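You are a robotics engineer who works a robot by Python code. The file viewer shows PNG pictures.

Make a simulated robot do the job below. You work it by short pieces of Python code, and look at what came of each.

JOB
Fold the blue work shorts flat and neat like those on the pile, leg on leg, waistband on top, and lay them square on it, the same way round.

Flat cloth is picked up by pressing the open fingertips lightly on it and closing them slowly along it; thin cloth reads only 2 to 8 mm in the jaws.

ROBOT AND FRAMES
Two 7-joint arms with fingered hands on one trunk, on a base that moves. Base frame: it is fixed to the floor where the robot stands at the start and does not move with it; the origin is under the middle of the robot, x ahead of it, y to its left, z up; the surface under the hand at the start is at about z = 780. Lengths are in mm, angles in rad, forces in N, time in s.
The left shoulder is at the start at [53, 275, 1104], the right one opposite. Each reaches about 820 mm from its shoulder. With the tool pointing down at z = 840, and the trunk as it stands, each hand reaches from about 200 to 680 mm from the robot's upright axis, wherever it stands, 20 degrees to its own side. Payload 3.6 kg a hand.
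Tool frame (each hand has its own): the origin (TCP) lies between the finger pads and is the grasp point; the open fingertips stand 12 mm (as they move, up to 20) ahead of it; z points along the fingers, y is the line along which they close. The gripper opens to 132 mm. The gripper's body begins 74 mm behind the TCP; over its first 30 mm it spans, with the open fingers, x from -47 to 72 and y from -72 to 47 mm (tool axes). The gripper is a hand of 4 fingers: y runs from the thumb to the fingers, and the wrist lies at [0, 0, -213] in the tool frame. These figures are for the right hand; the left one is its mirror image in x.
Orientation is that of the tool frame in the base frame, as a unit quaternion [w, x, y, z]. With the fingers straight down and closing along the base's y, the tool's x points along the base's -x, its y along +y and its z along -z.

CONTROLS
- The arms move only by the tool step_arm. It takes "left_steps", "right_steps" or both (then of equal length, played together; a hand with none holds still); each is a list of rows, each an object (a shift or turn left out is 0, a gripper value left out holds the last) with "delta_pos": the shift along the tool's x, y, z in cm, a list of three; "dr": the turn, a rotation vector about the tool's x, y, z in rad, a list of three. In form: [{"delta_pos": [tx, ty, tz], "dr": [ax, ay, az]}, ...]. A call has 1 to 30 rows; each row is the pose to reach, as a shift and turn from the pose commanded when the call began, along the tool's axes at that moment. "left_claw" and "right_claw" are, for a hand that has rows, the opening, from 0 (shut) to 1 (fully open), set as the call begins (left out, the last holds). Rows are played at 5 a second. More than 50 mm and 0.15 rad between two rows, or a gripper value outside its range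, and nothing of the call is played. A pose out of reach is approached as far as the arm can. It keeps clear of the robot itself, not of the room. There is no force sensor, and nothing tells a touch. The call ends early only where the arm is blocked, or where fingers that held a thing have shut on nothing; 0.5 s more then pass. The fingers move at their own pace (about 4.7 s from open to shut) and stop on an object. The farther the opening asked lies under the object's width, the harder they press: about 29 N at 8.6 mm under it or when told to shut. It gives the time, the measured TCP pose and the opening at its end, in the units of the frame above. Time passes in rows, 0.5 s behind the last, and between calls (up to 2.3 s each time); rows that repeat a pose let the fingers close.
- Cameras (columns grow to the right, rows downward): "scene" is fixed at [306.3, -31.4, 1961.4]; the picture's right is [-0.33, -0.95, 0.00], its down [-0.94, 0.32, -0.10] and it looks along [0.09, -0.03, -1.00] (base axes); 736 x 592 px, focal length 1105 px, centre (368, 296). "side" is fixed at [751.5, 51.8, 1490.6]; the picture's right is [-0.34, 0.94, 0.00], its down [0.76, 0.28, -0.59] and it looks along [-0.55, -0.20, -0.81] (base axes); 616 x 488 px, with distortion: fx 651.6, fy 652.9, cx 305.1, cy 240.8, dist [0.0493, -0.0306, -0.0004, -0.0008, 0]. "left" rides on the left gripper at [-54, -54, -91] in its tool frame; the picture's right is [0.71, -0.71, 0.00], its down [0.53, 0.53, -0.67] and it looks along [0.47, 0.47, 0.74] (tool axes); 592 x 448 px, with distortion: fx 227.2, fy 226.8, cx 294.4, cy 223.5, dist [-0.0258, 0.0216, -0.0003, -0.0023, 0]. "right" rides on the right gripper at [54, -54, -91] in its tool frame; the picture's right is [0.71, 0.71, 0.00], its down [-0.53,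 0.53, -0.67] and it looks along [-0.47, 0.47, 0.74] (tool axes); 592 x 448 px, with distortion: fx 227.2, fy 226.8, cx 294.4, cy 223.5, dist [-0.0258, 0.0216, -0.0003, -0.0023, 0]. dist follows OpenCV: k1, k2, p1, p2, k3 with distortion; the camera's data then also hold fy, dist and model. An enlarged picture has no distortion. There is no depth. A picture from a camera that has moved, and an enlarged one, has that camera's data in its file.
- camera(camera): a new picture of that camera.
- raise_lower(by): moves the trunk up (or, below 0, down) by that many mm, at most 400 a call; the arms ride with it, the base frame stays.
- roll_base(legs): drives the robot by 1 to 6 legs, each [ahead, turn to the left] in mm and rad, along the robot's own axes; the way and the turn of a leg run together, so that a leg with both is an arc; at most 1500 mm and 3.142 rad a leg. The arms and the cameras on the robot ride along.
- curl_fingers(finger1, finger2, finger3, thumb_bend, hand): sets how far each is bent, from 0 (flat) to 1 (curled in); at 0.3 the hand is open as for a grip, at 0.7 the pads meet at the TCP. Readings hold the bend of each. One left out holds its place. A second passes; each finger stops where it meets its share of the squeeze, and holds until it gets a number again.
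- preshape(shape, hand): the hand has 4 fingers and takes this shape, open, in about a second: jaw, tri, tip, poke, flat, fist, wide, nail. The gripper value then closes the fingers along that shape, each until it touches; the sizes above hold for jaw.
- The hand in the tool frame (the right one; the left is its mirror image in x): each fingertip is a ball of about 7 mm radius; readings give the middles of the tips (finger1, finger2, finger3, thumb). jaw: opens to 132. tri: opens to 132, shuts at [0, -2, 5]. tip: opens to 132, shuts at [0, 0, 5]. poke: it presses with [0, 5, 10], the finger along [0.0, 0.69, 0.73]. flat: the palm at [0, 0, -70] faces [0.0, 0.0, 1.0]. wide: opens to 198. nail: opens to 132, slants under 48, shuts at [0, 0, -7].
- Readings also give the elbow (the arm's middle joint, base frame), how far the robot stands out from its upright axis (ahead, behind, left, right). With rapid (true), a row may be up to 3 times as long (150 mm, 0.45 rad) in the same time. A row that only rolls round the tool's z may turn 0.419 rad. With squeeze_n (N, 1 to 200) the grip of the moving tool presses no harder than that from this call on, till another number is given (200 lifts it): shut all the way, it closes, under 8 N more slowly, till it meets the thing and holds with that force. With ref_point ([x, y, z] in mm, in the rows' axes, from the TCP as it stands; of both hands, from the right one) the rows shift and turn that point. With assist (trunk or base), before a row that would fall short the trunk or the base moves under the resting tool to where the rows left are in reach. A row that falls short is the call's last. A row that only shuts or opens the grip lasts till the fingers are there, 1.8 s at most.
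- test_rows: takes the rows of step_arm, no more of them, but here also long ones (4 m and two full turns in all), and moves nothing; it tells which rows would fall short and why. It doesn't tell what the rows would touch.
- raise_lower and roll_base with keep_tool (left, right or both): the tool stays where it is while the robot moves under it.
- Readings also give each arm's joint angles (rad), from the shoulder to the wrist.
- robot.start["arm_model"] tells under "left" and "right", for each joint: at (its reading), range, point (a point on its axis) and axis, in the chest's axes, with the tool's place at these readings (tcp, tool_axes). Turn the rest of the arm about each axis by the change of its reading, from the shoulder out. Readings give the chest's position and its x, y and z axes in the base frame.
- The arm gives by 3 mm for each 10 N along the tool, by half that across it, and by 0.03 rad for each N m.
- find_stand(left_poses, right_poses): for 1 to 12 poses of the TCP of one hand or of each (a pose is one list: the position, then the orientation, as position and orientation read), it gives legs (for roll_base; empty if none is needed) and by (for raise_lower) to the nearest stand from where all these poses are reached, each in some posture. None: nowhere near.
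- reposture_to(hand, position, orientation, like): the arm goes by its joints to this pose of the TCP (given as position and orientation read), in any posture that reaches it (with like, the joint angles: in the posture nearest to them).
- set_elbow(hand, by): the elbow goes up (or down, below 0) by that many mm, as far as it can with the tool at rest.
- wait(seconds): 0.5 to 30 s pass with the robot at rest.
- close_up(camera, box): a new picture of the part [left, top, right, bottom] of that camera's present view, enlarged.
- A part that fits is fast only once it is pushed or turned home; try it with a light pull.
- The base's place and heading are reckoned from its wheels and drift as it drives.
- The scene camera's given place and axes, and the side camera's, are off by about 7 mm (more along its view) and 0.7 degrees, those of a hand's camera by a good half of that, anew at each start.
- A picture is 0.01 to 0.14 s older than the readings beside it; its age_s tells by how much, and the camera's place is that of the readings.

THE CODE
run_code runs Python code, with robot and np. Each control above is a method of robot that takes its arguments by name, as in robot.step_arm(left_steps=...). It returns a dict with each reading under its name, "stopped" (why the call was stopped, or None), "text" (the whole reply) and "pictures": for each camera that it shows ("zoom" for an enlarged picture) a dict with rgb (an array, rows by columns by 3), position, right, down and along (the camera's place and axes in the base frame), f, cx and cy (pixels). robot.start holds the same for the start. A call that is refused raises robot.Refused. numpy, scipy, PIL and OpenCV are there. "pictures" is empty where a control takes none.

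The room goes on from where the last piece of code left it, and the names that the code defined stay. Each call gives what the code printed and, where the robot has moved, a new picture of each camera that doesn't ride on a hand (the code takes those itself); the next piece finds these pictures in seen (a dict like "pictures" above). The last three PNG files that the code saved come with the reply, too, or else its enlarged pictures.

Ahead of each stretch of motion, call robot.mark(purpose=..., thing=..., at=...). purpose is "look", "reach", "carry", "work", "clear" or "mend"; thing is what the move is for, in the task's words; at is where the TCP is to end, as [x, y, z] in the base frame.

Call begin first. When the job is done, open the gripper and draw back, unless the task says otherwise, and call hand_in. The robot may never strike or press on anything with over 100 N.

Request:
begin()

```text
The code runs in /workdir/runs/start0.
t: 0.0
left_position: [484.8, 86.4, 1036.7]
left_orientation: [0.002, 0.004, 1.0, -0.001]
left_finger_gap: 131.9
left_shape: jaw
left_bend: [0.3, 0.3, 0.3, 0.3]
left_fingertips: [[-72.9, -0.4, 4.1], [-0.3, 73.4, 4.6], [73.2, 0.2, 6.2], [0.2, -72.3, 5.1]]
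left_joint angles: [1.859, 0.691, -1.272, 1.429, -1.271, 1.702, -0.419]
left_elbow: [344.0, 336.0, 1204.1]
right_position: [289.5, -204.1, 1049.3]
right_orientation: [-0.002, 0.004, 1.0, -0.001]
right_finger_gap: 131.9
right_shape: jaw
right_bend: [0.3, 0.3, 0.3, 0.3]
right_fingertips: [[72.1, 0.4, 4.8], [-0.4, 71.8, 5.0], [-72.4, -0.4, 4.9], [0.4, -73.2, 5.5]]
right_joint angles: [1.862, 1.278, -1.119, 2.32, 2.164, -1.632, -0.063]
right_elbow: [244.9, -488.1, 1231.0]
trunk travel left (down, up): [-357.0, 318.0]
robot x, y, heading: [3.1, -2.1, -0.001]
stands out: [570.0, 250.0, 400.0, 550.0]
chest position: [13.3, -0.1, 1080.3]
chest axes: [[0.9982, 0.0001, -0.0593], [-0.0001, 1.0, 0.0], [0.0593, 0.0, 0.9982]]
at 0 s; pictures: scene, side
```

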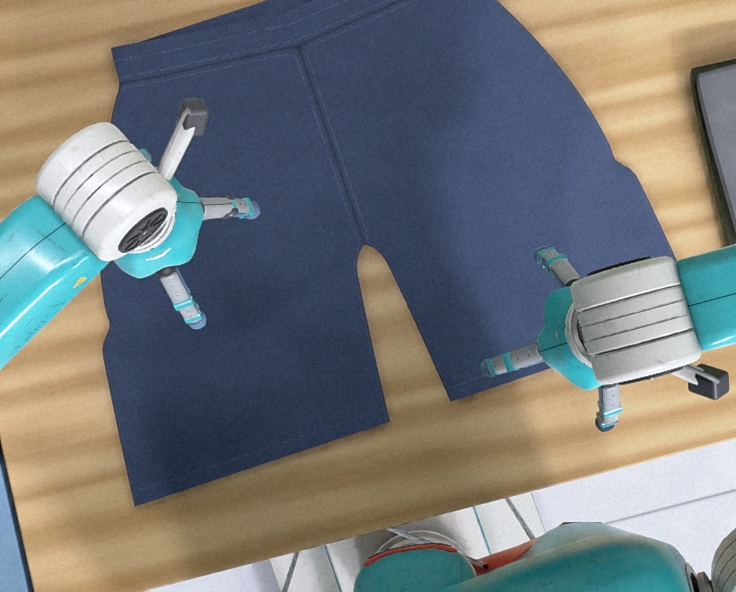

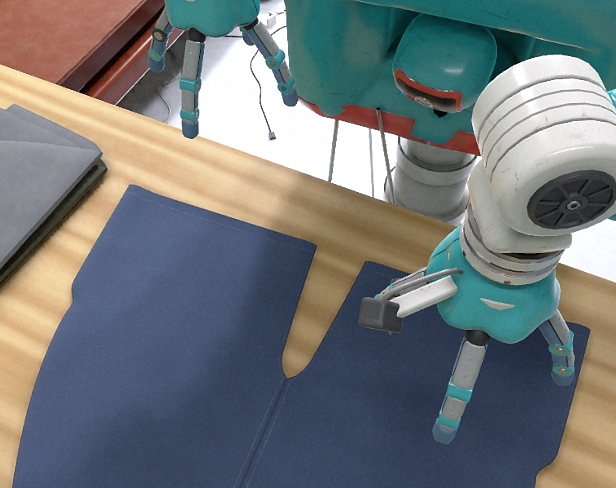

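```python
from PIL import Image
import cv2, json
print(robot.start.keys())
print(robot.start["arm_model"])
P={}
for c in ['left','right','scene','side']:
    r=robot.camera(camera=c)
    p=r['pictures'][c]; P[c]=p
    print(c,{k:v for k,v in p.items() if k!='rgb'})
Image.fromarray(P['left']['rgb']).resize((1184,896)).save('l.png')
Image.fromarray(P['right']['rgb']).resize((1184,896)).save('r.png')
```

```text
dict_keys(['stopped', 'text', 't', 'left_position', 'left_orientation', 'left_finger_gap', 'left_shape', 'left_bend', 'left_fingertips', 'left_joint angles', 'left_elbow', 'right_position', 'right_orientation', 'right_finger_gap', 'right_shape', 'right_bend', 'right_fingertips', 'right_joint angles', 'right_elbow', 'trunk travel left (down, up)', 'robot x, y, heading', 'stands out', 'chest position', 'chest axes', 'pictures', 'arm_model'])
{'left': {'at': [1.8593, 0.69063, -1.27182, 1.42873, -1.27112, 1.70239, -0.41836], 'range': [[-1.15192, 2.96706], [-0.40143, 2.56563], [-2.56563, 2.56563], [0.03491, 2.51327], [-2.86234, 2.86234], [-2.00713, 2.00713], [-3.00197, 3.00197]], 'point': [[18.9, 214.6, 1.5], [38.2, 275.0, 26.1], [121.1, 301.8, 60.3], [322.4, 336.3, 143.1], [382.6, 264.8, 167.7], [458.5, 87.0, 198.7], [462.0, 86.9, 143.9]], 'axis': [[0.0003, -0.9553, -0.2955], [-0.2853, -0.2833, 0.9156], [-0.8861, -0.286, -0.3646], [0.3802, 0.0011, -0.9249], [-0.3877, 0.9081, -0.1584], [0.9145, 0.4005, 0.0572], [-0.0635, 0.0025, 0.998]], 'slides': [False, False, False, False, False, False, False], 'tcp': [472.0, 86.5, -13.7], 'tool_axes': [[-0.998, 0.0063, -0.0635], [0.0064, 1.0, -0.0021], [0.0635, -0.0025, -0.998]]}, 'right': {'at': [1.86244, 1.27828, -1.11858, 2.31902, 2.16386, -1.63188, -0.06213], 'range': [[-1.15192, 2.96706], [-0.40143, 2.56563], [-2.56563, 2.56563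], [0.03491, 2.51327], [-2.86234, 2.86234], [-2.00713, 2.00713], [-3.00197, 3.00197]], 'point': [[18.9, -214.6, 1.5], [38.1, -274.9, 26.2], [88.2, -344.7, 63.6], [222.1, -487.9, 164.0], [251.4, -398.9, 187.5], [264.7, -203.9, 199.9], [267.8, -204.0, 145.0]], 'axis': [[-0.0003, -0.9553, 0.2955], [0.2883, -0.2831, -0.9147], [0.5346, -0.745, 0.399], [-0.6065, -0.0094, 0.795], [0.0677, 0.9957, 0.0634], [0.9959, -0.0713, 0.0559], [0.0559, -0.0016, -0.9984]], 'slides': [False, False, False, False, False, False, False], 'tcp': [276.6, -204.2, -12.7], 'tool_axes': [[-0.9984, 0.0092, -0.056], [0.0092, 1.0, -0.0011], [0.0559, -0.0016, -0.9984]]}}
left {'position': array([ 537. ,   32.5, 1127.1]), 'right': array([-0.7105, -0.7037,  0.0009]), 'down': array([-0.5254,  0.5312,  0.6647]), 'along': array([-0.4681,  0.4718, -0.7471]), 'f': 227.2, 'cx': 294.4, 'cy': 223.5, 'fy': 226.8, 'dist': array([-0.0258,  0.0216, -0.0003, -0.0023,  0.    ]), 'model': 'radial', 'age_s': 0.037}
right {'position': array([ 236. , -257.2, 1140.5]), 'right': array([-0.7016,  0.7126,  0.0012]), 'down': array([0.5333, 0.524 , 0.6641]), 'along': array([ 0.4726,  0.4665, -0.7477]), 'f': 227.2, 'cx': 294.4, 'cy': 223.5, 'fy': 226.8, 'dist': array([-0.0258,  0.0216, -0.0003, -0.0023,  0.    ]), 'model': 'radial', 'age_s': 0.016}
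scene {'position': array([ 306.3,  -31.4, 1961.4]), 'right': array([-0.3255, -0.9455,  0.    ]), 'down': array([-0.9411,  0.324 , -0.0969]), 'along': array([ 0.0917, -0.0316, -0.9953]), 'f': 1104.7, 'cx': 368.0, 'cy': 296.0, 'age_s': 0.061}
side {'position': array([ 751.5,   51.8, 1490.6]), 'right': array([-0.341 ,  0.9401,  0.    ]), 'down': array([ 0.7621,  0.2764, -0.5855]), 'along': array([-0.5505, -0.1997, -0.8106]), 'f': 651.6, 'cx': 305.1, 'cy': 240.8, 'fy': 652.9, 'dist': array([ 0.0493, -0.0306, -0.0004, -0.0008,  0.    ]), 'model': 'radial', 'age_s': 0.047}
at 0 s; pictures: l.png, r.png
```

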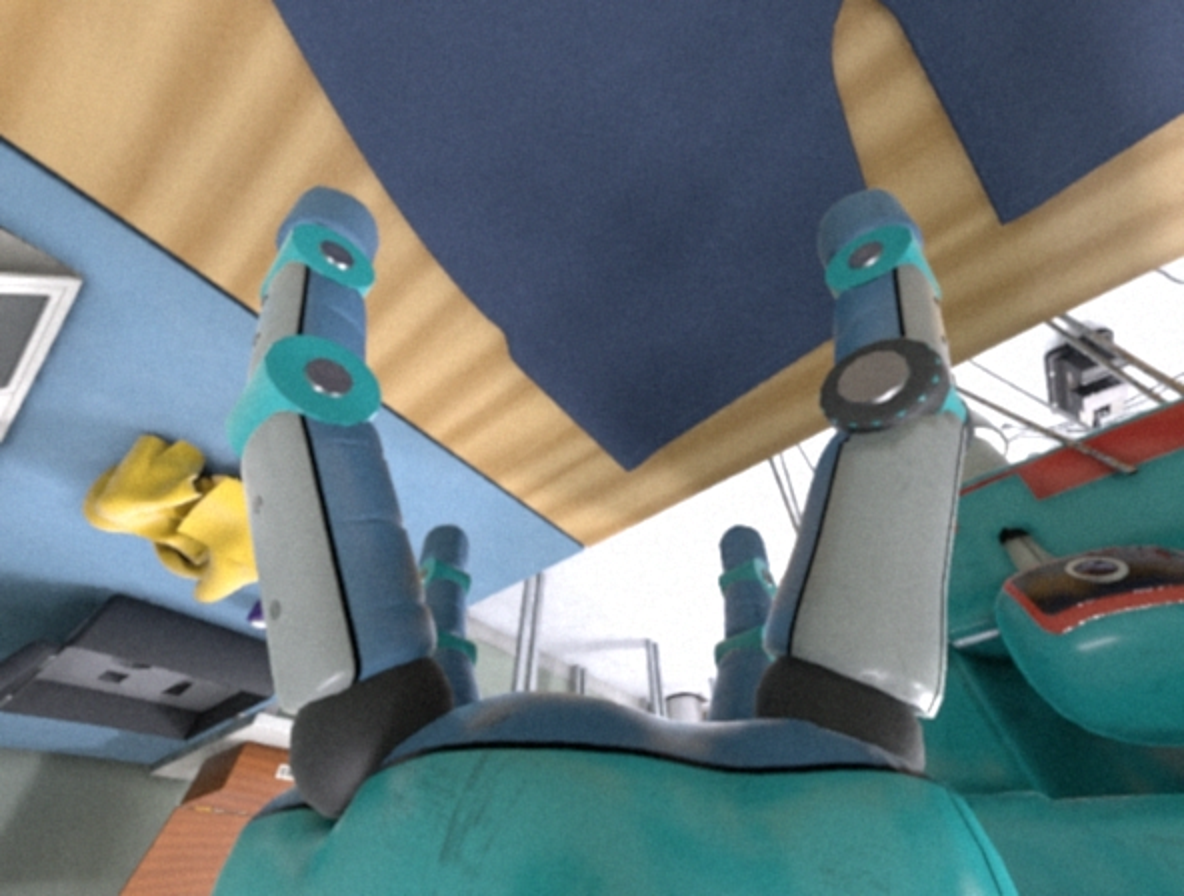

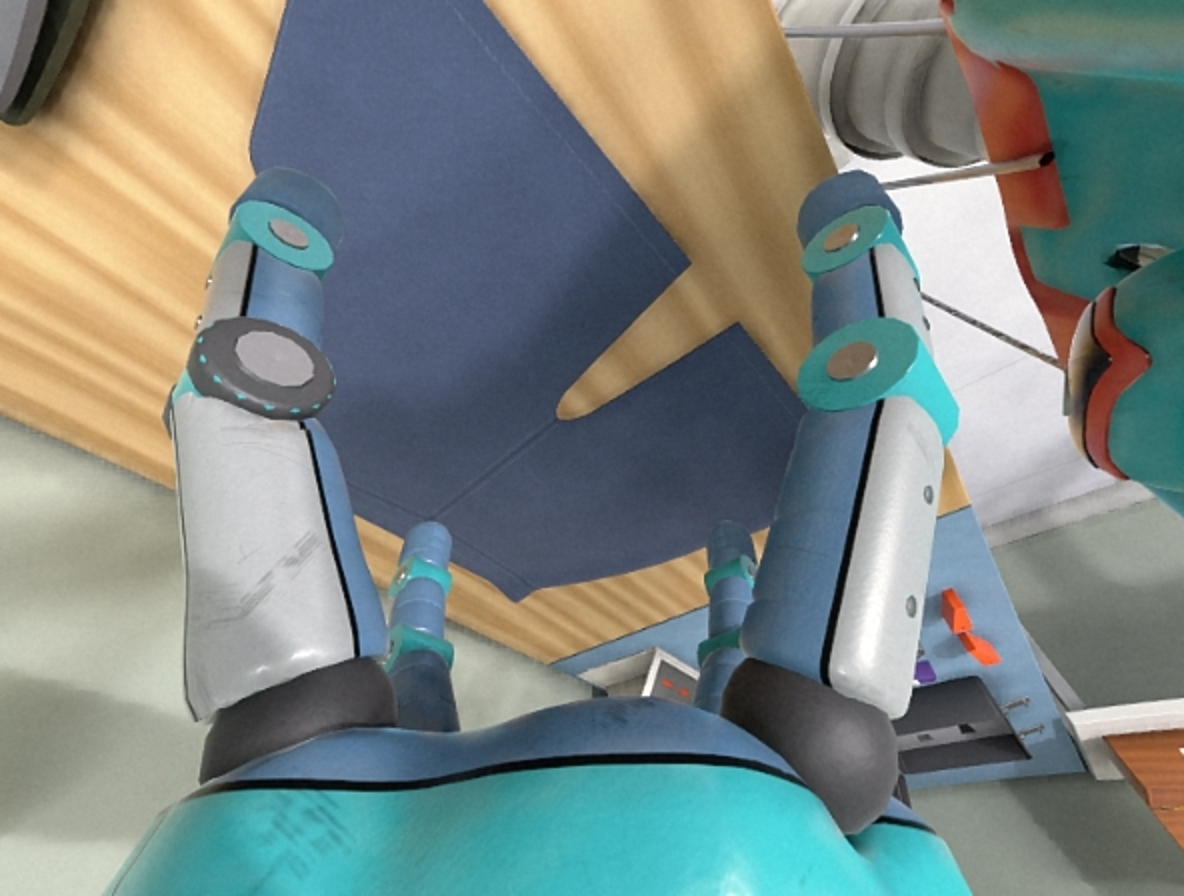

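```python
def proj(p,X):
    X=np.asarray(X,float); d=X-np.array(p['position'])
    x=d@np.array(p['right']); y=d@np.array(p['down']); z=d@np.array(p['along'])
    z=np.where(z>1e-3,z,1e-3)
    a=x/z;b=y/z
    if p.get('dist') is not None:
        k1,k2,p1,p2,k3=p['dist']; r2=a*a+b*b
        rad=1+k1*r2+k2*r2**2+k3*r2**3
        a,b=a*rad+2*p1*a*b+p2*(r2+2*a*a), b*rad+p1*(r2+2*b*b)+2*p2*a*b
        bad=r2>4
        a=np.where(bad,99,a)
    return np.stack([p['f']*a+p['cx'],p.get('fy',p['f'])*b+p['cy']],-1)
def ray(p,u,v):
    K=np.array([[p['f'],0,p['cx']],[0,p.get('fy',p['f']),p['cy']],[0,0,1.]])
    dist=np.array(p['dist']) if p.get('dist') is not None else np.zeros(5)
    a,b=cv2.undistortPoints(np.array([[[u,v]]],float),K,dist)[0,0]
    d=a*np.array(p['right'])+b*np.array(p['down'])+np.array(p['along'])
    return np.array(p['position'],float),d/np.linalg.norm(d)
def bp(p,u,v,z=780):
    o,d=ray(p,u,v); return o+d*(z-o[2])/d[2]
def tri(obs):
    A=np.zeros((3,3));b=np.zeros(3)
    for p,u,v in obs:
        o,d=ray(p,u,v);M=np.eye(3)-np.outer(d,d);A+=M;b+=M@o
    X=np.linalg.solve(A,b)
    return X,[np.linalg.norm(np.cross(X-ray(p,u,v)[0],ray(p,u,v)[1])) for p,u,v in obs]
def ortho(p,z=780,xr=(100,900),yr=(-800,500),s=1.0,grid=True):
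    xs=np.arange(xr[1],xr[0],-1/s);ys=np.arange(yr[1],yr[0],-1/s)
    Y,X=np.meshgrid(ys,xs)
    uv=proj(p,np.stack([X,Y,np.full_like(X,z)],-1)).astype(np.float32)
    im=cv2.remap(np.ascontiguousarray(p['rgb']),uv[...,0],uv[...,1],cv2.INTER_CUBIC)
    if grid:
        ov=im.copy()
        for x in range(int(np.ceil(xr[0]/100))*100,xr[1]+1,100):
            r=int((xr[1]-x)*s);cv2.line(ov,(0,r),(im.shape[1],r),(255,255,255),1);cv2.putText(im,str(x),(2,r-2),0,0.45,(255,60,60),1);cv2.putText(ov,str(x),(2,r-2),0,0.45,(255,60,60),1)
        for y in range(int(np.ceil(yr[0]/100))*100,yr[1]+1,100):
            c=int((yr[1]-y)*s);cv2.line(ov,(c,0),(c,im.shape[0]),(255,255,255),1);cv2.putText(im,str(y),(c+2,12),0,0.45,(255,60,60),1);cv2.putText(ov,str(y),(c+2,12),0,0.45,(255,60,60),1)
        im=cv2.addWeighted(im,0.7,ov,0.3,0)
    return im
def save(im,n): Image.fromarray(im).save(n)
save(ortho(P['scene']),'o1.png');save(ortho(P['side']),'o2.png')
z=robot.close_up(camera='side',box=[0,90,160,300]); save(z['pictures']['zoom']['rgb'],'z.png')
```

```text
at 0 s; pictures: o1.png, o2.png, z.png
```

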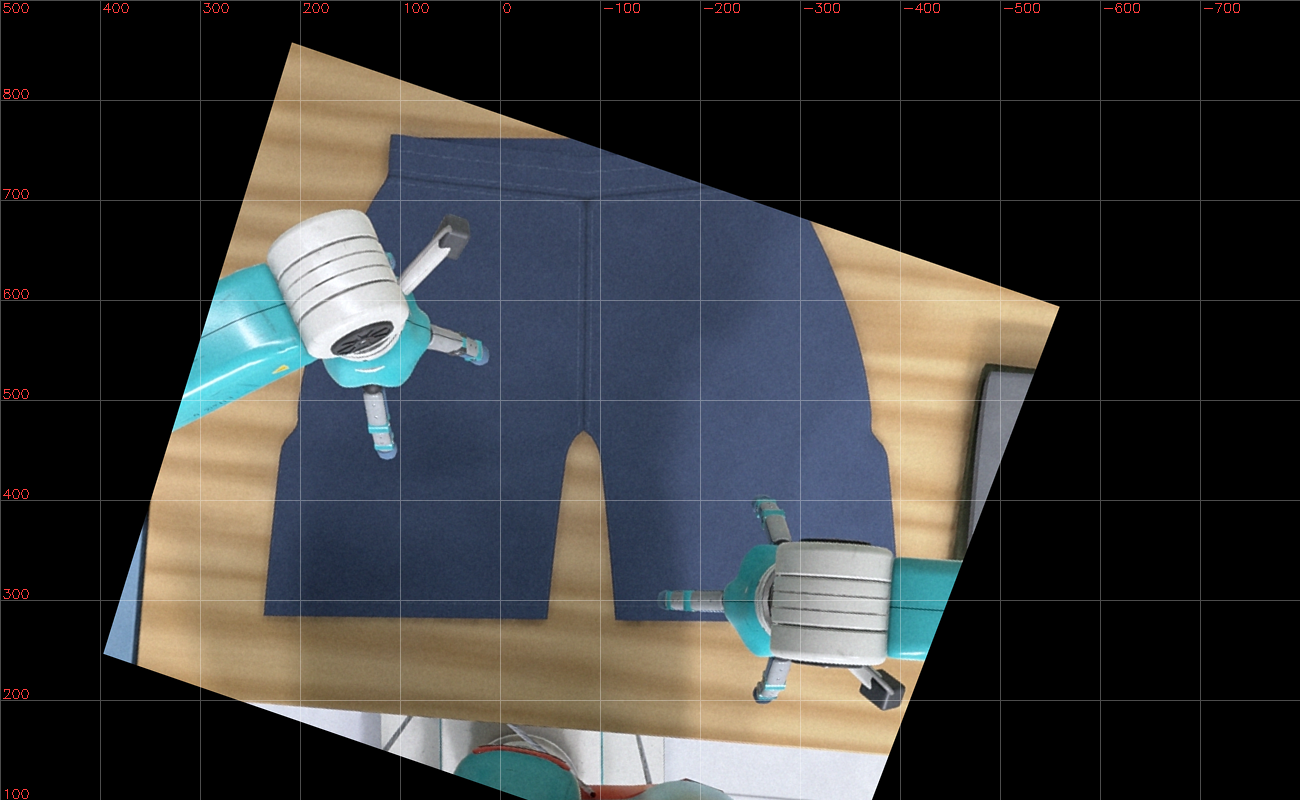

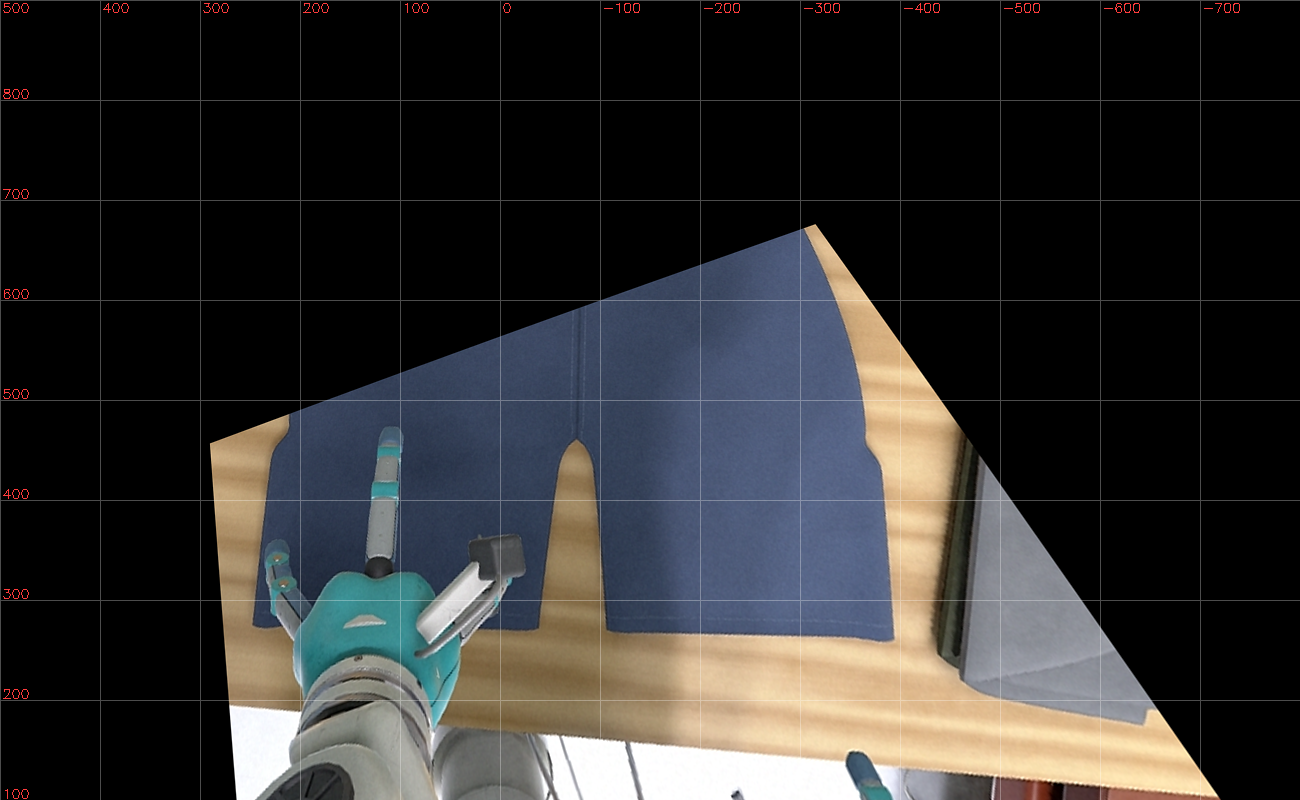

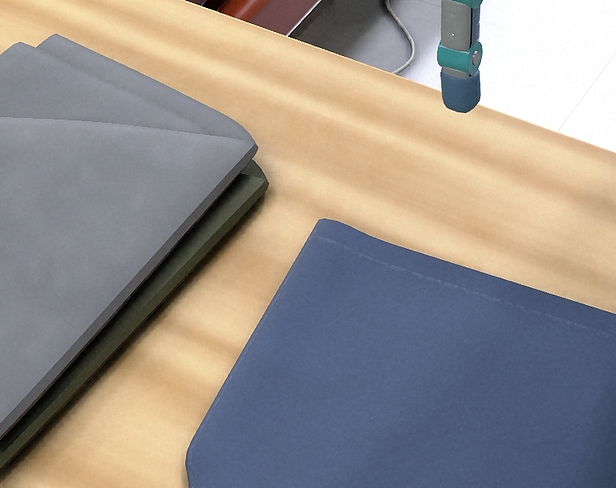

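```python
z=robot.close_up(camera='side',box=[0,95,120,215]); a=z['pictures']['zoom']['rgb']; save(cv2.resize(a,None,fx=2,fy=2,interpolation=cv2.INTER_CUBIC),'z1.png')
z=robot.close_up(camera='scene',box=[616,40,736,260]); a=z['pictures']['zoom']['rgb']; save(cv2.resize(a,None,fx=1.6,fy=1.6,interpolation=cv2.INTER_CUBIC),'z2.png')
z=robot.close_up(camera='scene',box=[90,0,420,150]); a=z['pictures']['zoom']['rgb']; save(cv2.resize(a,None,fx=1.6,fy=1.6,interpolation=cv2.INTER_CUBIC),'z3.png')
```

```text
at 0 s; pictures: z1.png, z2.png, z3.png
```

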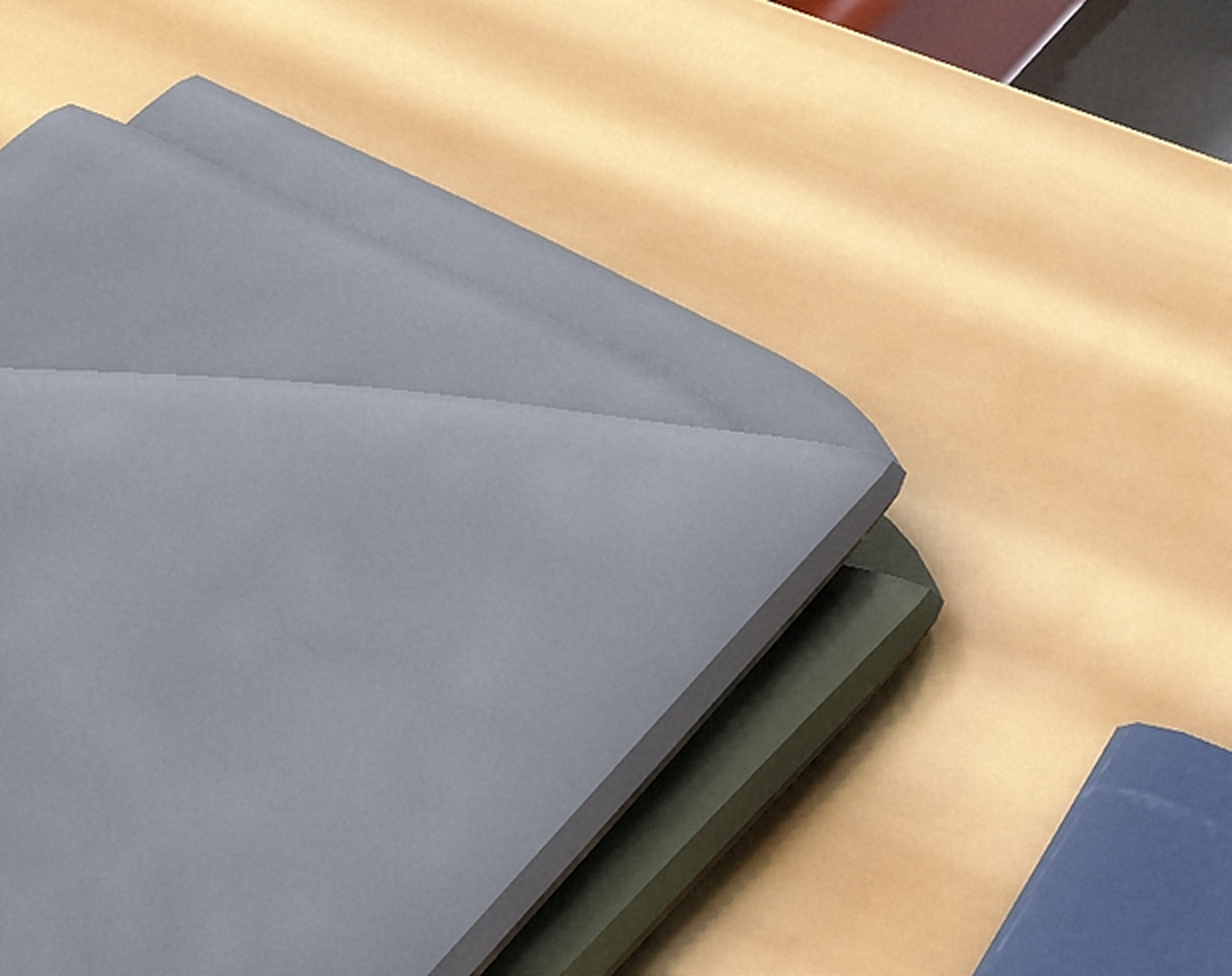

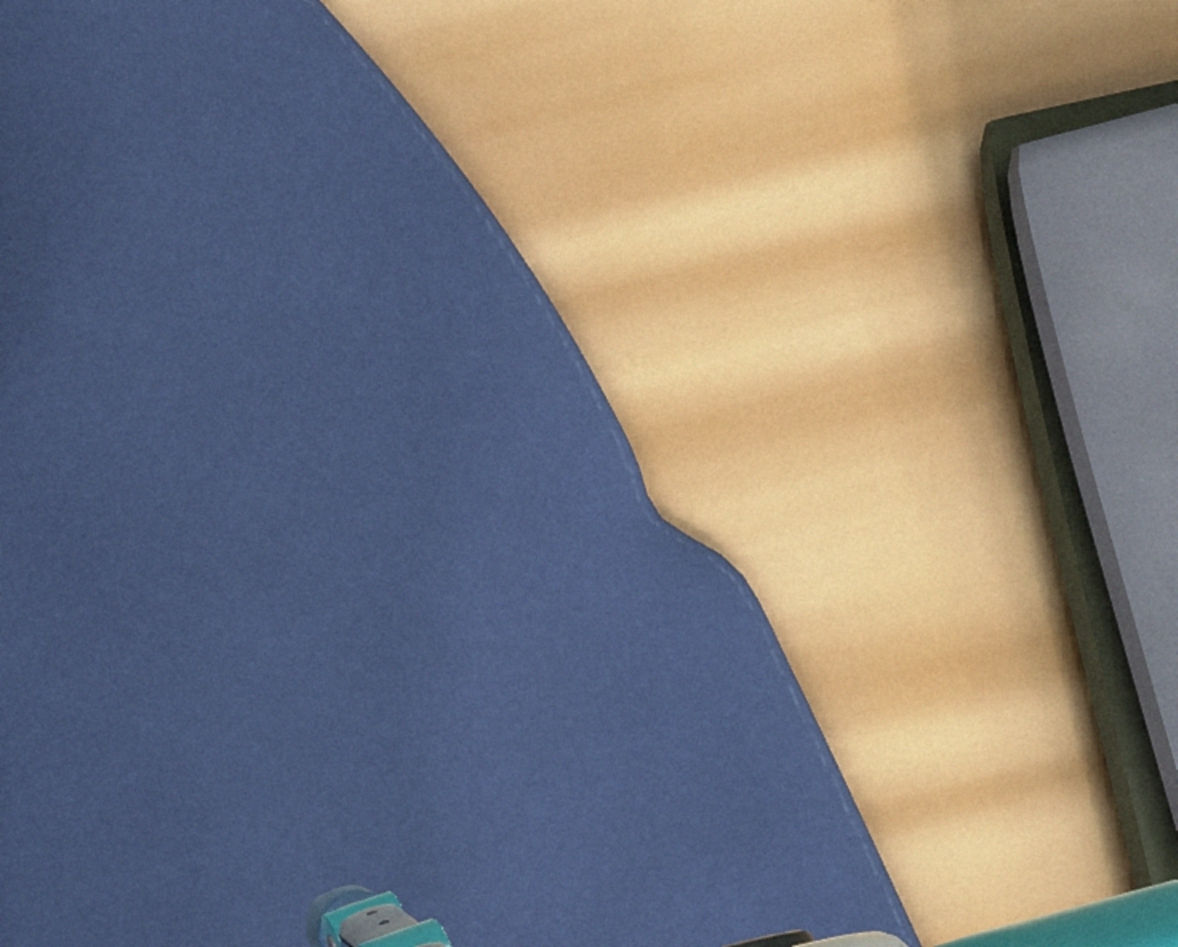

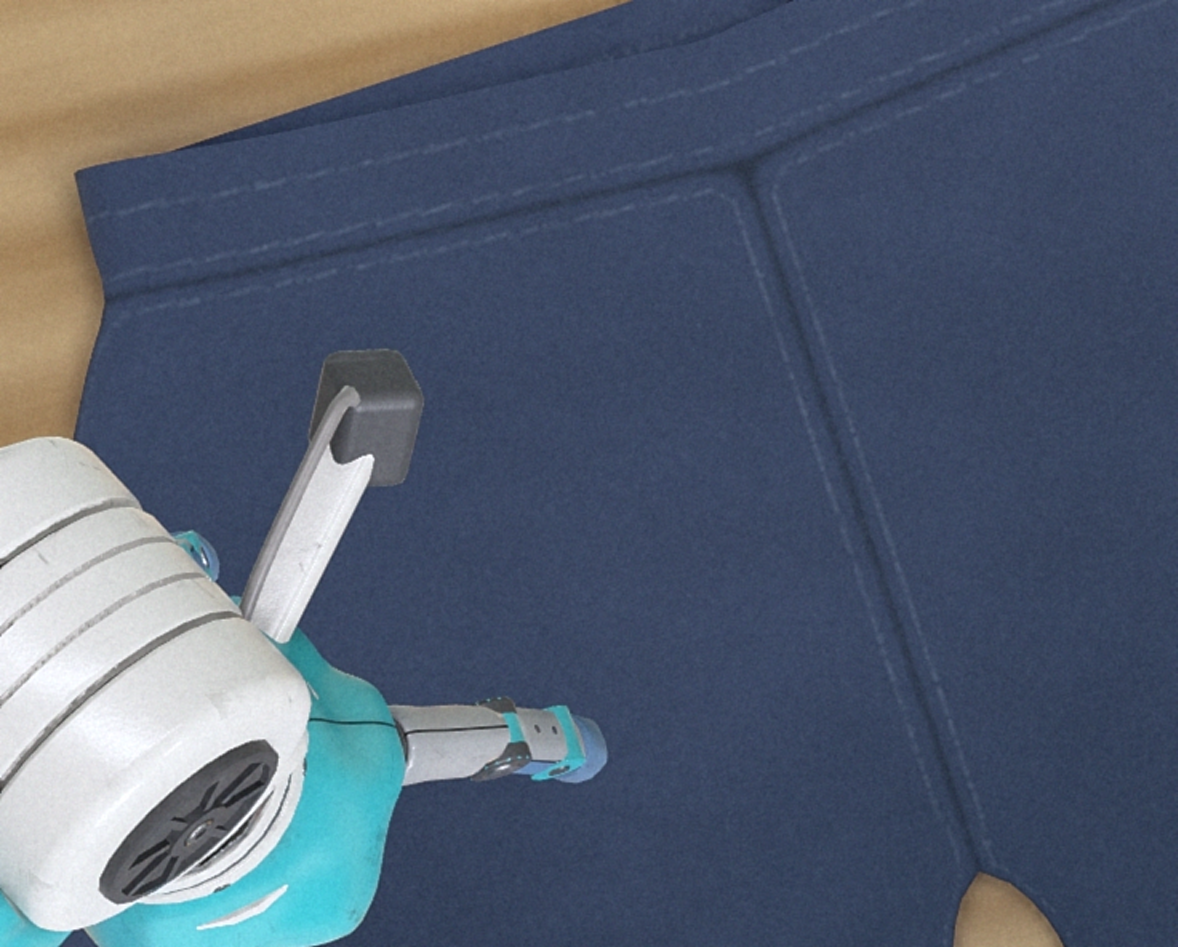

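```python
from scipy.spatial.transform import Rotation as Rot, Slerp
def q2R(q): return Rot.from_quat([q[1],q[2],q[3],q[0]]).as_matrix()
def R2q(R):
    q=Rot.from_matrix(R).as_quat(); return [float(q[3]),float(q[0]),float(q[1]),float(q[2])]
RD=np.diag([-1.,1,-1])
def Rz(a): return Rot.from_euler('z',a,degrees=True).as_matrix()
def Rx(a): return Rot.from_euler('x',a,degrees=True).as_matrix()
def Ry(a): return Rot.from_euler('y',a,degrees=True).as_matrix()
S=robot.start
sc,sd,lc,rc=P['scene'],P['side'],P['left'],P['right']
print('crotch',tri([(sc,366,244),(sd,288,377)]), tri([(sc,366,244),(sd,288,377),(rc,278.5,207)]))
print('inner hem R',tri([(sc,450,401),(sd,317,244)]),tri([(sc,450,401),(sd,317,244),(rc,346,131.5)]))
print('inner hem L',tri([(sc,389,421),(sd,366,261)]),tri([(sc,389,421),(sd,366,261),(rc,369.5,161),(lc,501.5,112.5)]))
print('outer hem L',tri([(sc,135,505),(sd,589,327)]),tri([(sc,135,505),(sd,589,327),(lc,314,235)]))
for n,p,uv in [('crotch',rc,(278.5,207)),('ihR',rc,(346,131.5)),('ihL',rc,(369.5,161)),('ihL',lc,(501.5,112.5)),('ohL',lc,(314,235)),('wL',rc,(258.5,301)),('wL',sc,(111,48)),('ohL',sc,(135,505)),('ohR',sd,(130,185))]:
    print(n,bp(p,*uv,782).round(1))
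def row(p0,R0,p,R):
    return {"delta_pos":[float(v) for v in R0.T@(np.array(p,float)-p0)/10],"dr":[float(v) for v in Rot.from_matrix(R0.T@R).as_rotvec()]}
pl,Rl=np.array(S['left_position']),q2R(S['left_orientation'])
pr,Rr=np.array(S['right_position']),q2R(S['right_orientation'])
for p in [(650,105,795),(700,105,795),(750,105,795)]:
    print(p,robot.test_rows(left_steps=[row(pl,Rl,p,RD)])['text'])
print(robot.find_stand(left_poses=[[750,105,795]+R2q(RD)])['text'])
print(robot.find_stand(left_poses=[[750,105,795]+R2q(RD),[750,-270,800]+R2q(RD)],right_poses=[[290,225,795]+R2q(RD),[290,-385,800]+R2q(RD)])['text'])
print(robot.find_stand(right_poses=[[750,105,795]+R2q(RD),[750,-270,800]+R2q(RD)],left_poses=[[290,225,795]+R2q(RD),[290,-385,800]+R2q(RD)])['text'])
```

```text
crotch (array([466.00737074, -78.88592689, 792.3708281 ]), [np.float64(5.940789570947275), np.float64(5.940789570947202)]) (array([462.3303791 , -81.19654602, 774.34266775]), [np.float64(8.659009997658972), np.float64(6.894131745295985), np.float64(3.7348628857151027)])
inner hem R (array([ 279.6400523 , -108.49872982,  795.02413263]), [np.float64(5.453493229302417), np.float64(5.453493229302359)]) (array([ 273.6972424 , -110.4324373 ,  783.60658905]), [np.float64(8.086494106538778), np.float64(5.492803796177449), np.float64(4.597036634916692)])
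inner hem L (array([280.96729145, -40.88793198, 791.42638144]), [np.float64(5.604747254994565), np.float64(5.604747254994609)]) (array([281.95282043, -57.81865345, 810.05249657]), [np.float64(11.64898348602131), np.float64(25.613174896826383), np.float64(13.468839637422635), np.float64(36.97380299217785)])
outer hem L (array([286.34511285, 236.0278072 , 799.92135594]), [np.float64(4.78054553718053), np.float64(4.780545537180699)]) (array([285.48583605, 234.62044988, 801.25165129]), [np.float64(3.7294720279054396), np.float64(6.11500819113418), np.float64(3.2073607028920352)])
crotch [453.5 -86.7 782. ]
ihR [ 269.3 -110.8  782. ]
ihL [271.2 -42.2 782. ]
ihL [ 259.5 -108.   782. ]
ohL [267.9 244.4 782. ]
wL [764.  110.3 782. ]
wL [765.1 108.7 782. ]
ohL [285.7 235.2 782. ]
ohR [ 263.3 -390.4  782. ]
(650, 105, 795) left hand would fall short: row 1 (row 1: the arm is stretched; short by 36.0 mm and 0.0 rad; the last pose is in reach with the trunk moved by -100.0 mm; with assist the robot looks for a place from which the rows are in reach)
left fingertips at the last pose, as now bent (base frame): [[722.0, 105.0, 791.0], [649.0, 178.0, 791.0], [576.0, 105.0, 791.0], [649.0, 32.0, 791.0]]
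(700, 105, 795) left hand would fall short: row 1 (row 1: the arm is stretched; short by 102.0 mm and 0.0 rad; no clear posture reaches the last pose from here; it does with the base 100.0 mm ahead and 0.0 to the left and the trunk moved by -150.0; with assist the robot looks for a place from which the rows are in reach)
left fingertips at the last pose, as now bent (base frame): [[772.0, 106.0, 791.0], [699.0, 178.0, 791.0], [626.0, 105.0, 791.0], [699.0, 32.0, 792.0]]
(750, 105, 795) left hand would fall short: row 1 (row 1: the arm is stretched; short by 161.0 mm and 0.0 rad; no clear posture reaches the last pose from here; it does with the base 200.0 mm ahead and 0.0 to the left; with assist the robot looks for a place from which the rows are in reach)
left fingertips at the last pose, as now bent (base frame): [[822.0, 106.0, 791.0], [749.0, 178.0, 791.0], [676.0, 105.0, 791.0], [749.0, 32.0, 792.0]]
legs: [[75.0, 0.0], [0.0, -1.047]]
by: 0.0
legs: None
by: None
legs: None
by: None
at 0 s; pictures: scene, side
```

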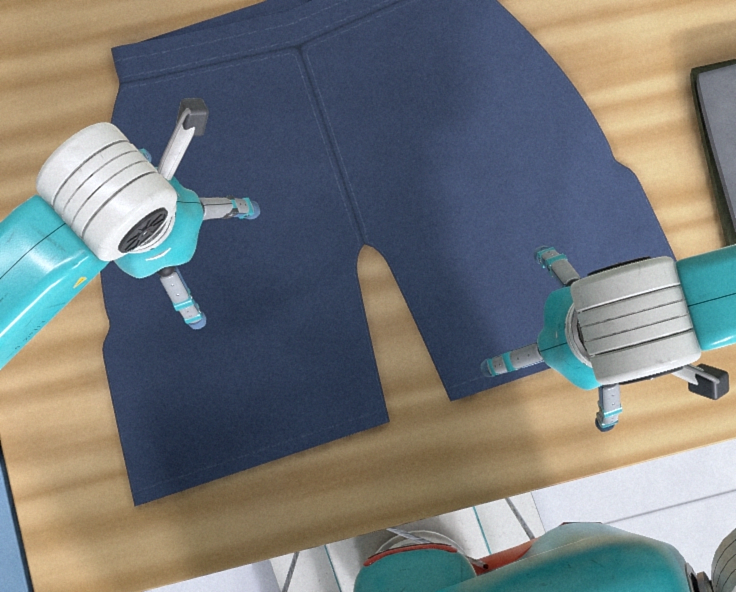

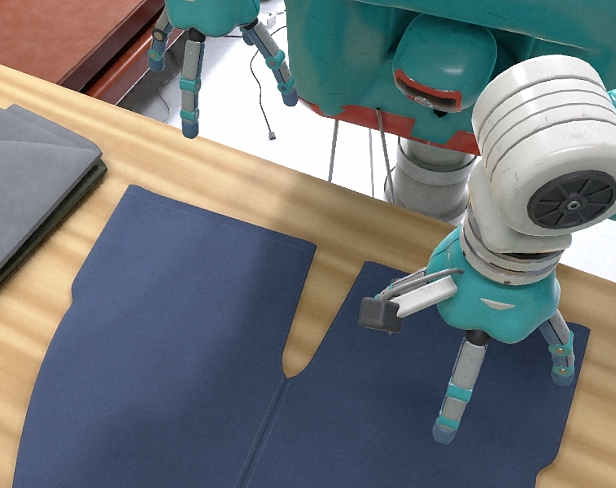

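```python
Z={}
def zoom(cam,box,name=None,k=1.6):
    z=robot.close_up(camera=cam,box=box)['pictures']['zoom']
    if name: save(cv2.resize(z['rgb'],None,fx=k,fy=k,interpolation=cv2.INTER_CUBIC),name)
    return z
Z['a']=zoom('scene',[240,440,736,592],'z1.png',2)
Z['b']=zoom('side',[260,0,560,240],'z2.png',2)
Z['c']=zoom('right',[370,0,592,260],'z3.png',2)
for k in Z: print(Z[k]['rgb'].shape,Z[k]['f'],Z[k]['cx'],Z[k]['cy'],Z[k]['along'])
```

```text
(592, 736, 3) 1639.2 189.9 152.8 [ 0.0917 -0.0316 -0.9953]
(488, 616, 3) 1335.3 94.5 489.1 [-0.5505 -0.1997 -0.8106]
(450, 592, 3) 391.2 76.3 386.6 [ 0.4726  0.4665 -0.7477]
at 0 s; pictures: z1.png, z2.png, z3.png
```

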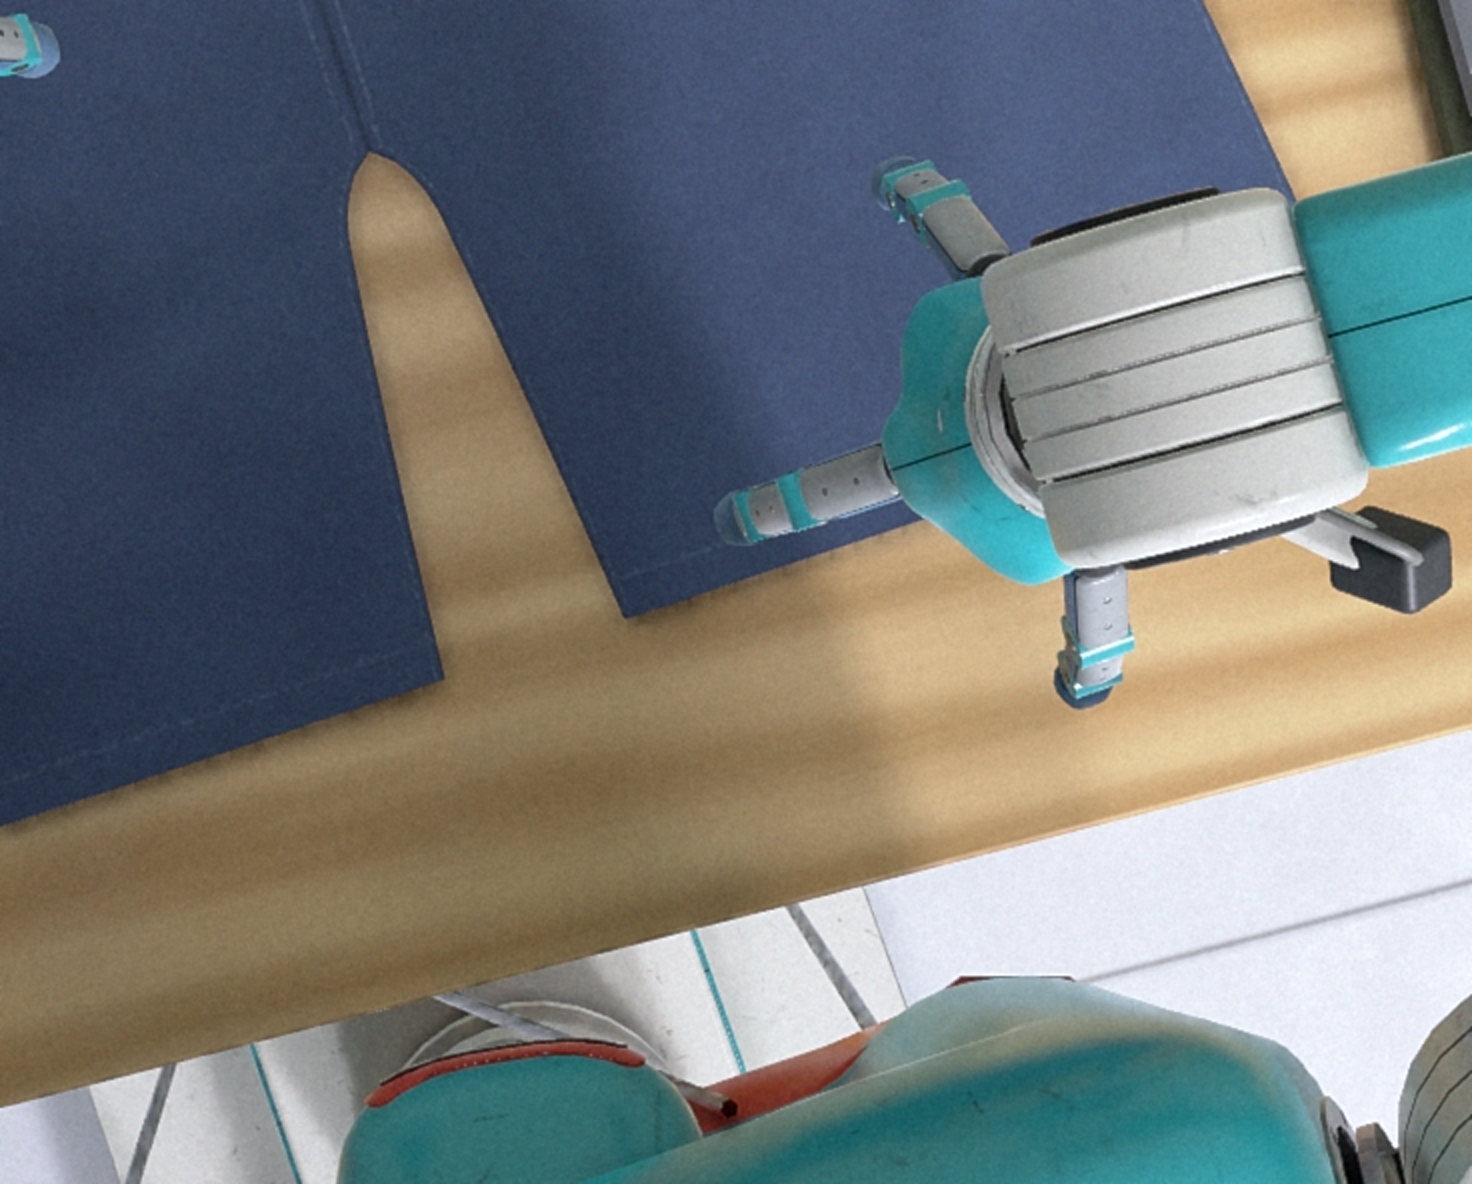

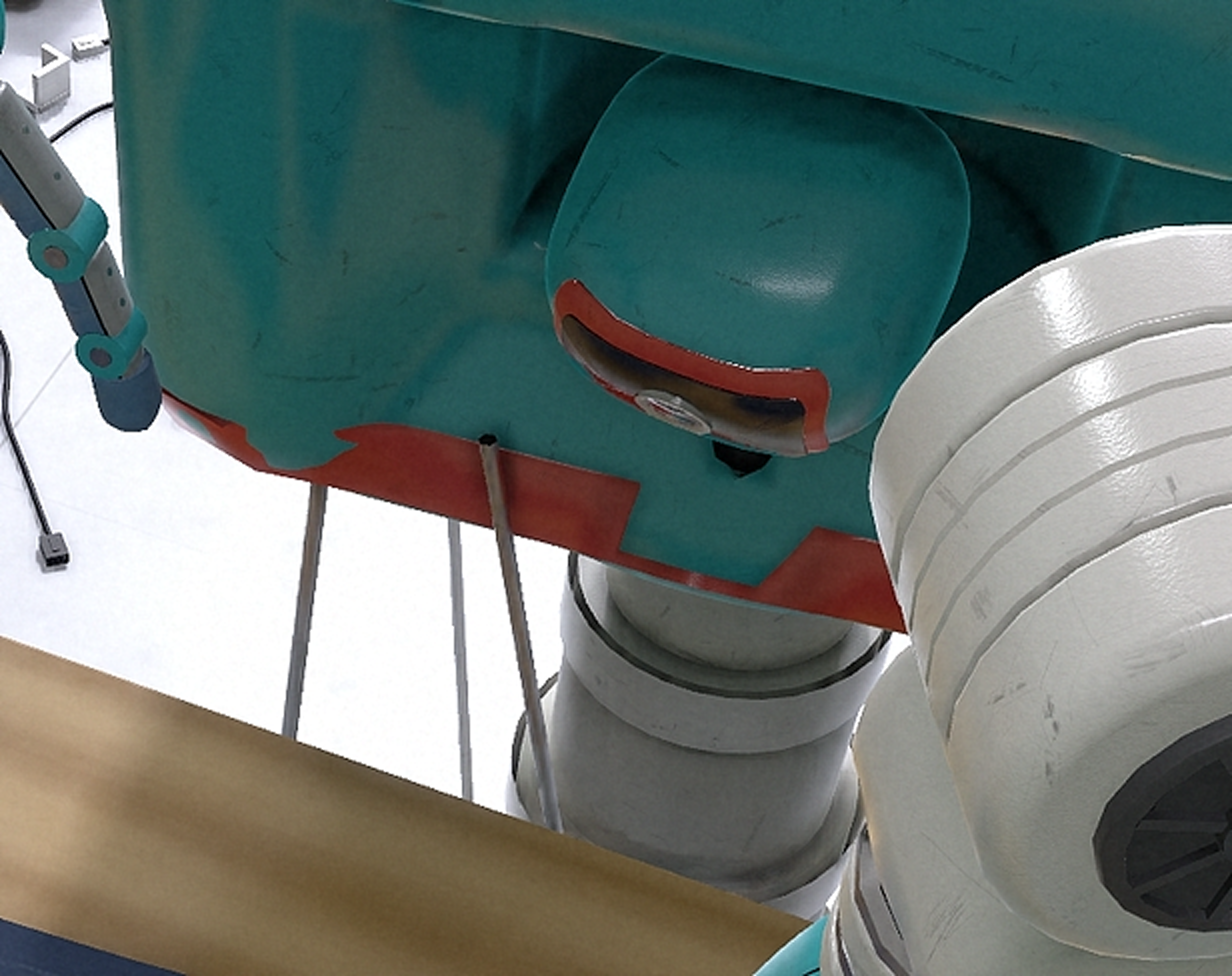

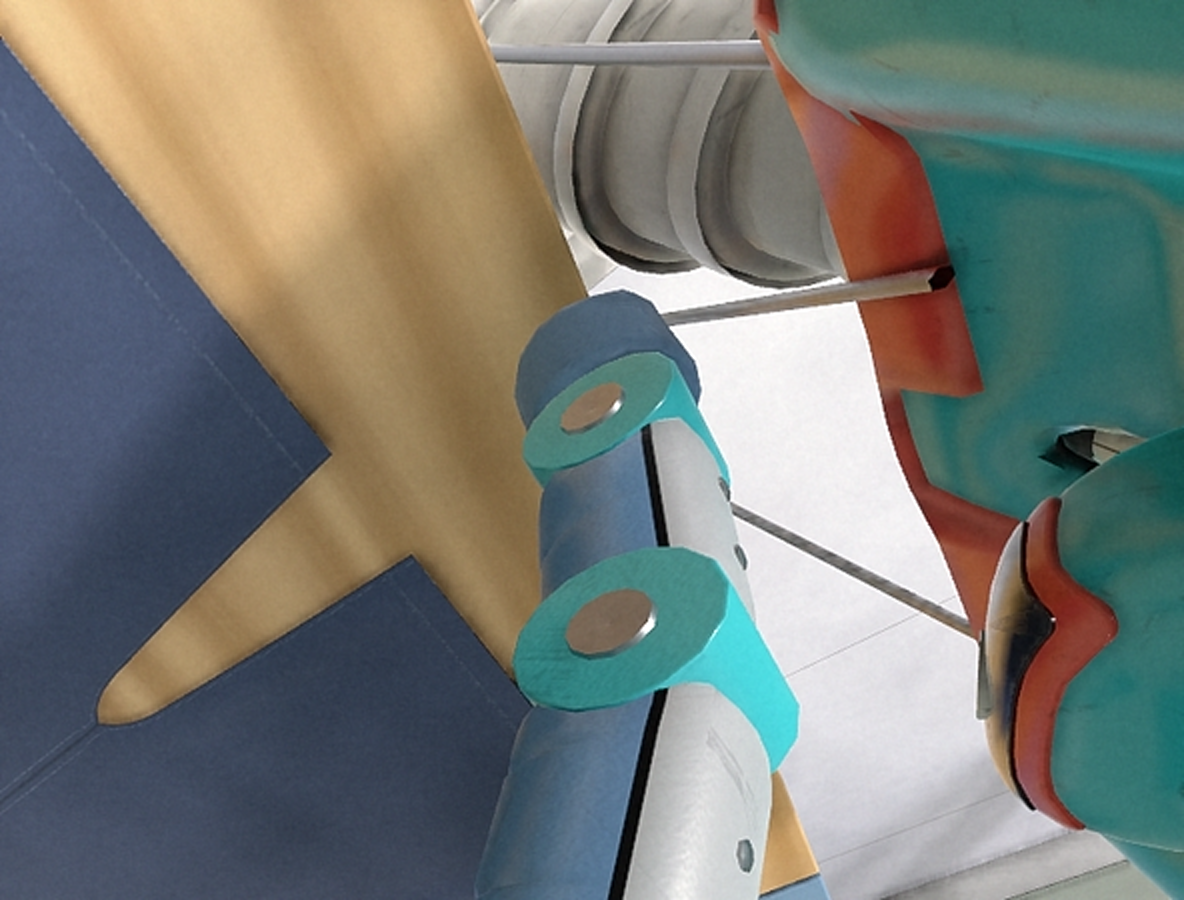

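```python
print('rod top',tri([(Z['b'],487/2,440/2),(Z['a'],731/2,1108/2),(Z['c'],940/2,278/2)]))
print('notch',tri([(Z['b'],620/2,551/2),(Z['c'],902/2,392/2)]))
print('notch2',tri([(Z['b'],760/2,585/2),(Z['c'],925/2,485/2)]))
print('chest corner',tri([(Z['b'],262/2,468/2),(Z['a'],960/2,978/2)]))
def tips(r,h):
    return np.array(r[h+'_position'])+np.array(r[h+'_fingertips'])@q2R(r[h+'_orientation']).T
tiles=[];meta=[]
for cam in ['scene','side']:
    for h in ['left','right']:
        for i,X in enumerate(tips(S,h)):
            uv=proj(P[cam],X)
            H,W=P[cam]['rgb'].shape[:2]
            if not(20<uv[0]<W-20 and 20<uv[1]<H-20): continue
            c=np.round(uv).astype(int)
            t=P[cam]['rgb'][max(c[1]-25,0):c[1]+25,max(c[0]-25,0):c[0]+25]
            t=cv2.resize(t,(300,300),interpolation=cv2.INTER_CUBIC).copy()
            q=((uv-(c-25))*6).astype(int)
            cv2.drawMarker(t,tuple(map(int,q)),(255,0,0),cv2.MARKER_CROSS,20,1)
            cv2.putText(t,f'{len(tiles)} {cam} {h} {i}',(3,15),0,0.5,(255,255,0),1)
            tiles.append(t);meta.append((cam,h,i,X,c-25))
while len(tiles)%4: tiles.append(np.zeros((300,300,3),np.uint8))
save(np.vstack([np.hstack(tiles[i:i+4]) for i in range(0,len(tiles),4)]),'t.png')
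```

```text
rod top (array([122.06544225, -82.19827081, 902.04241074]), [np.float64(6.22574870718835), np.float64(6.232618924049145), np.float64(2.8509380459075215)])
notch (array([118.44293752, -28.44758865, 866.64054108]), [np.float64(0.031563248873843264), np.float64(0.03156324887384173)])
notch2 (array([118.09843744,  17.06592255, 864.29550298]), [np.float64(1.9732341875445114), np.float64(1.9732341875444932)])
chest corner (array([ 133.90730975, -160.20805647,  877.21346549]), [np.float64(12.89677464750632), np.float64(12.896774647506351)])
at 0 s; pictures: t.png
```

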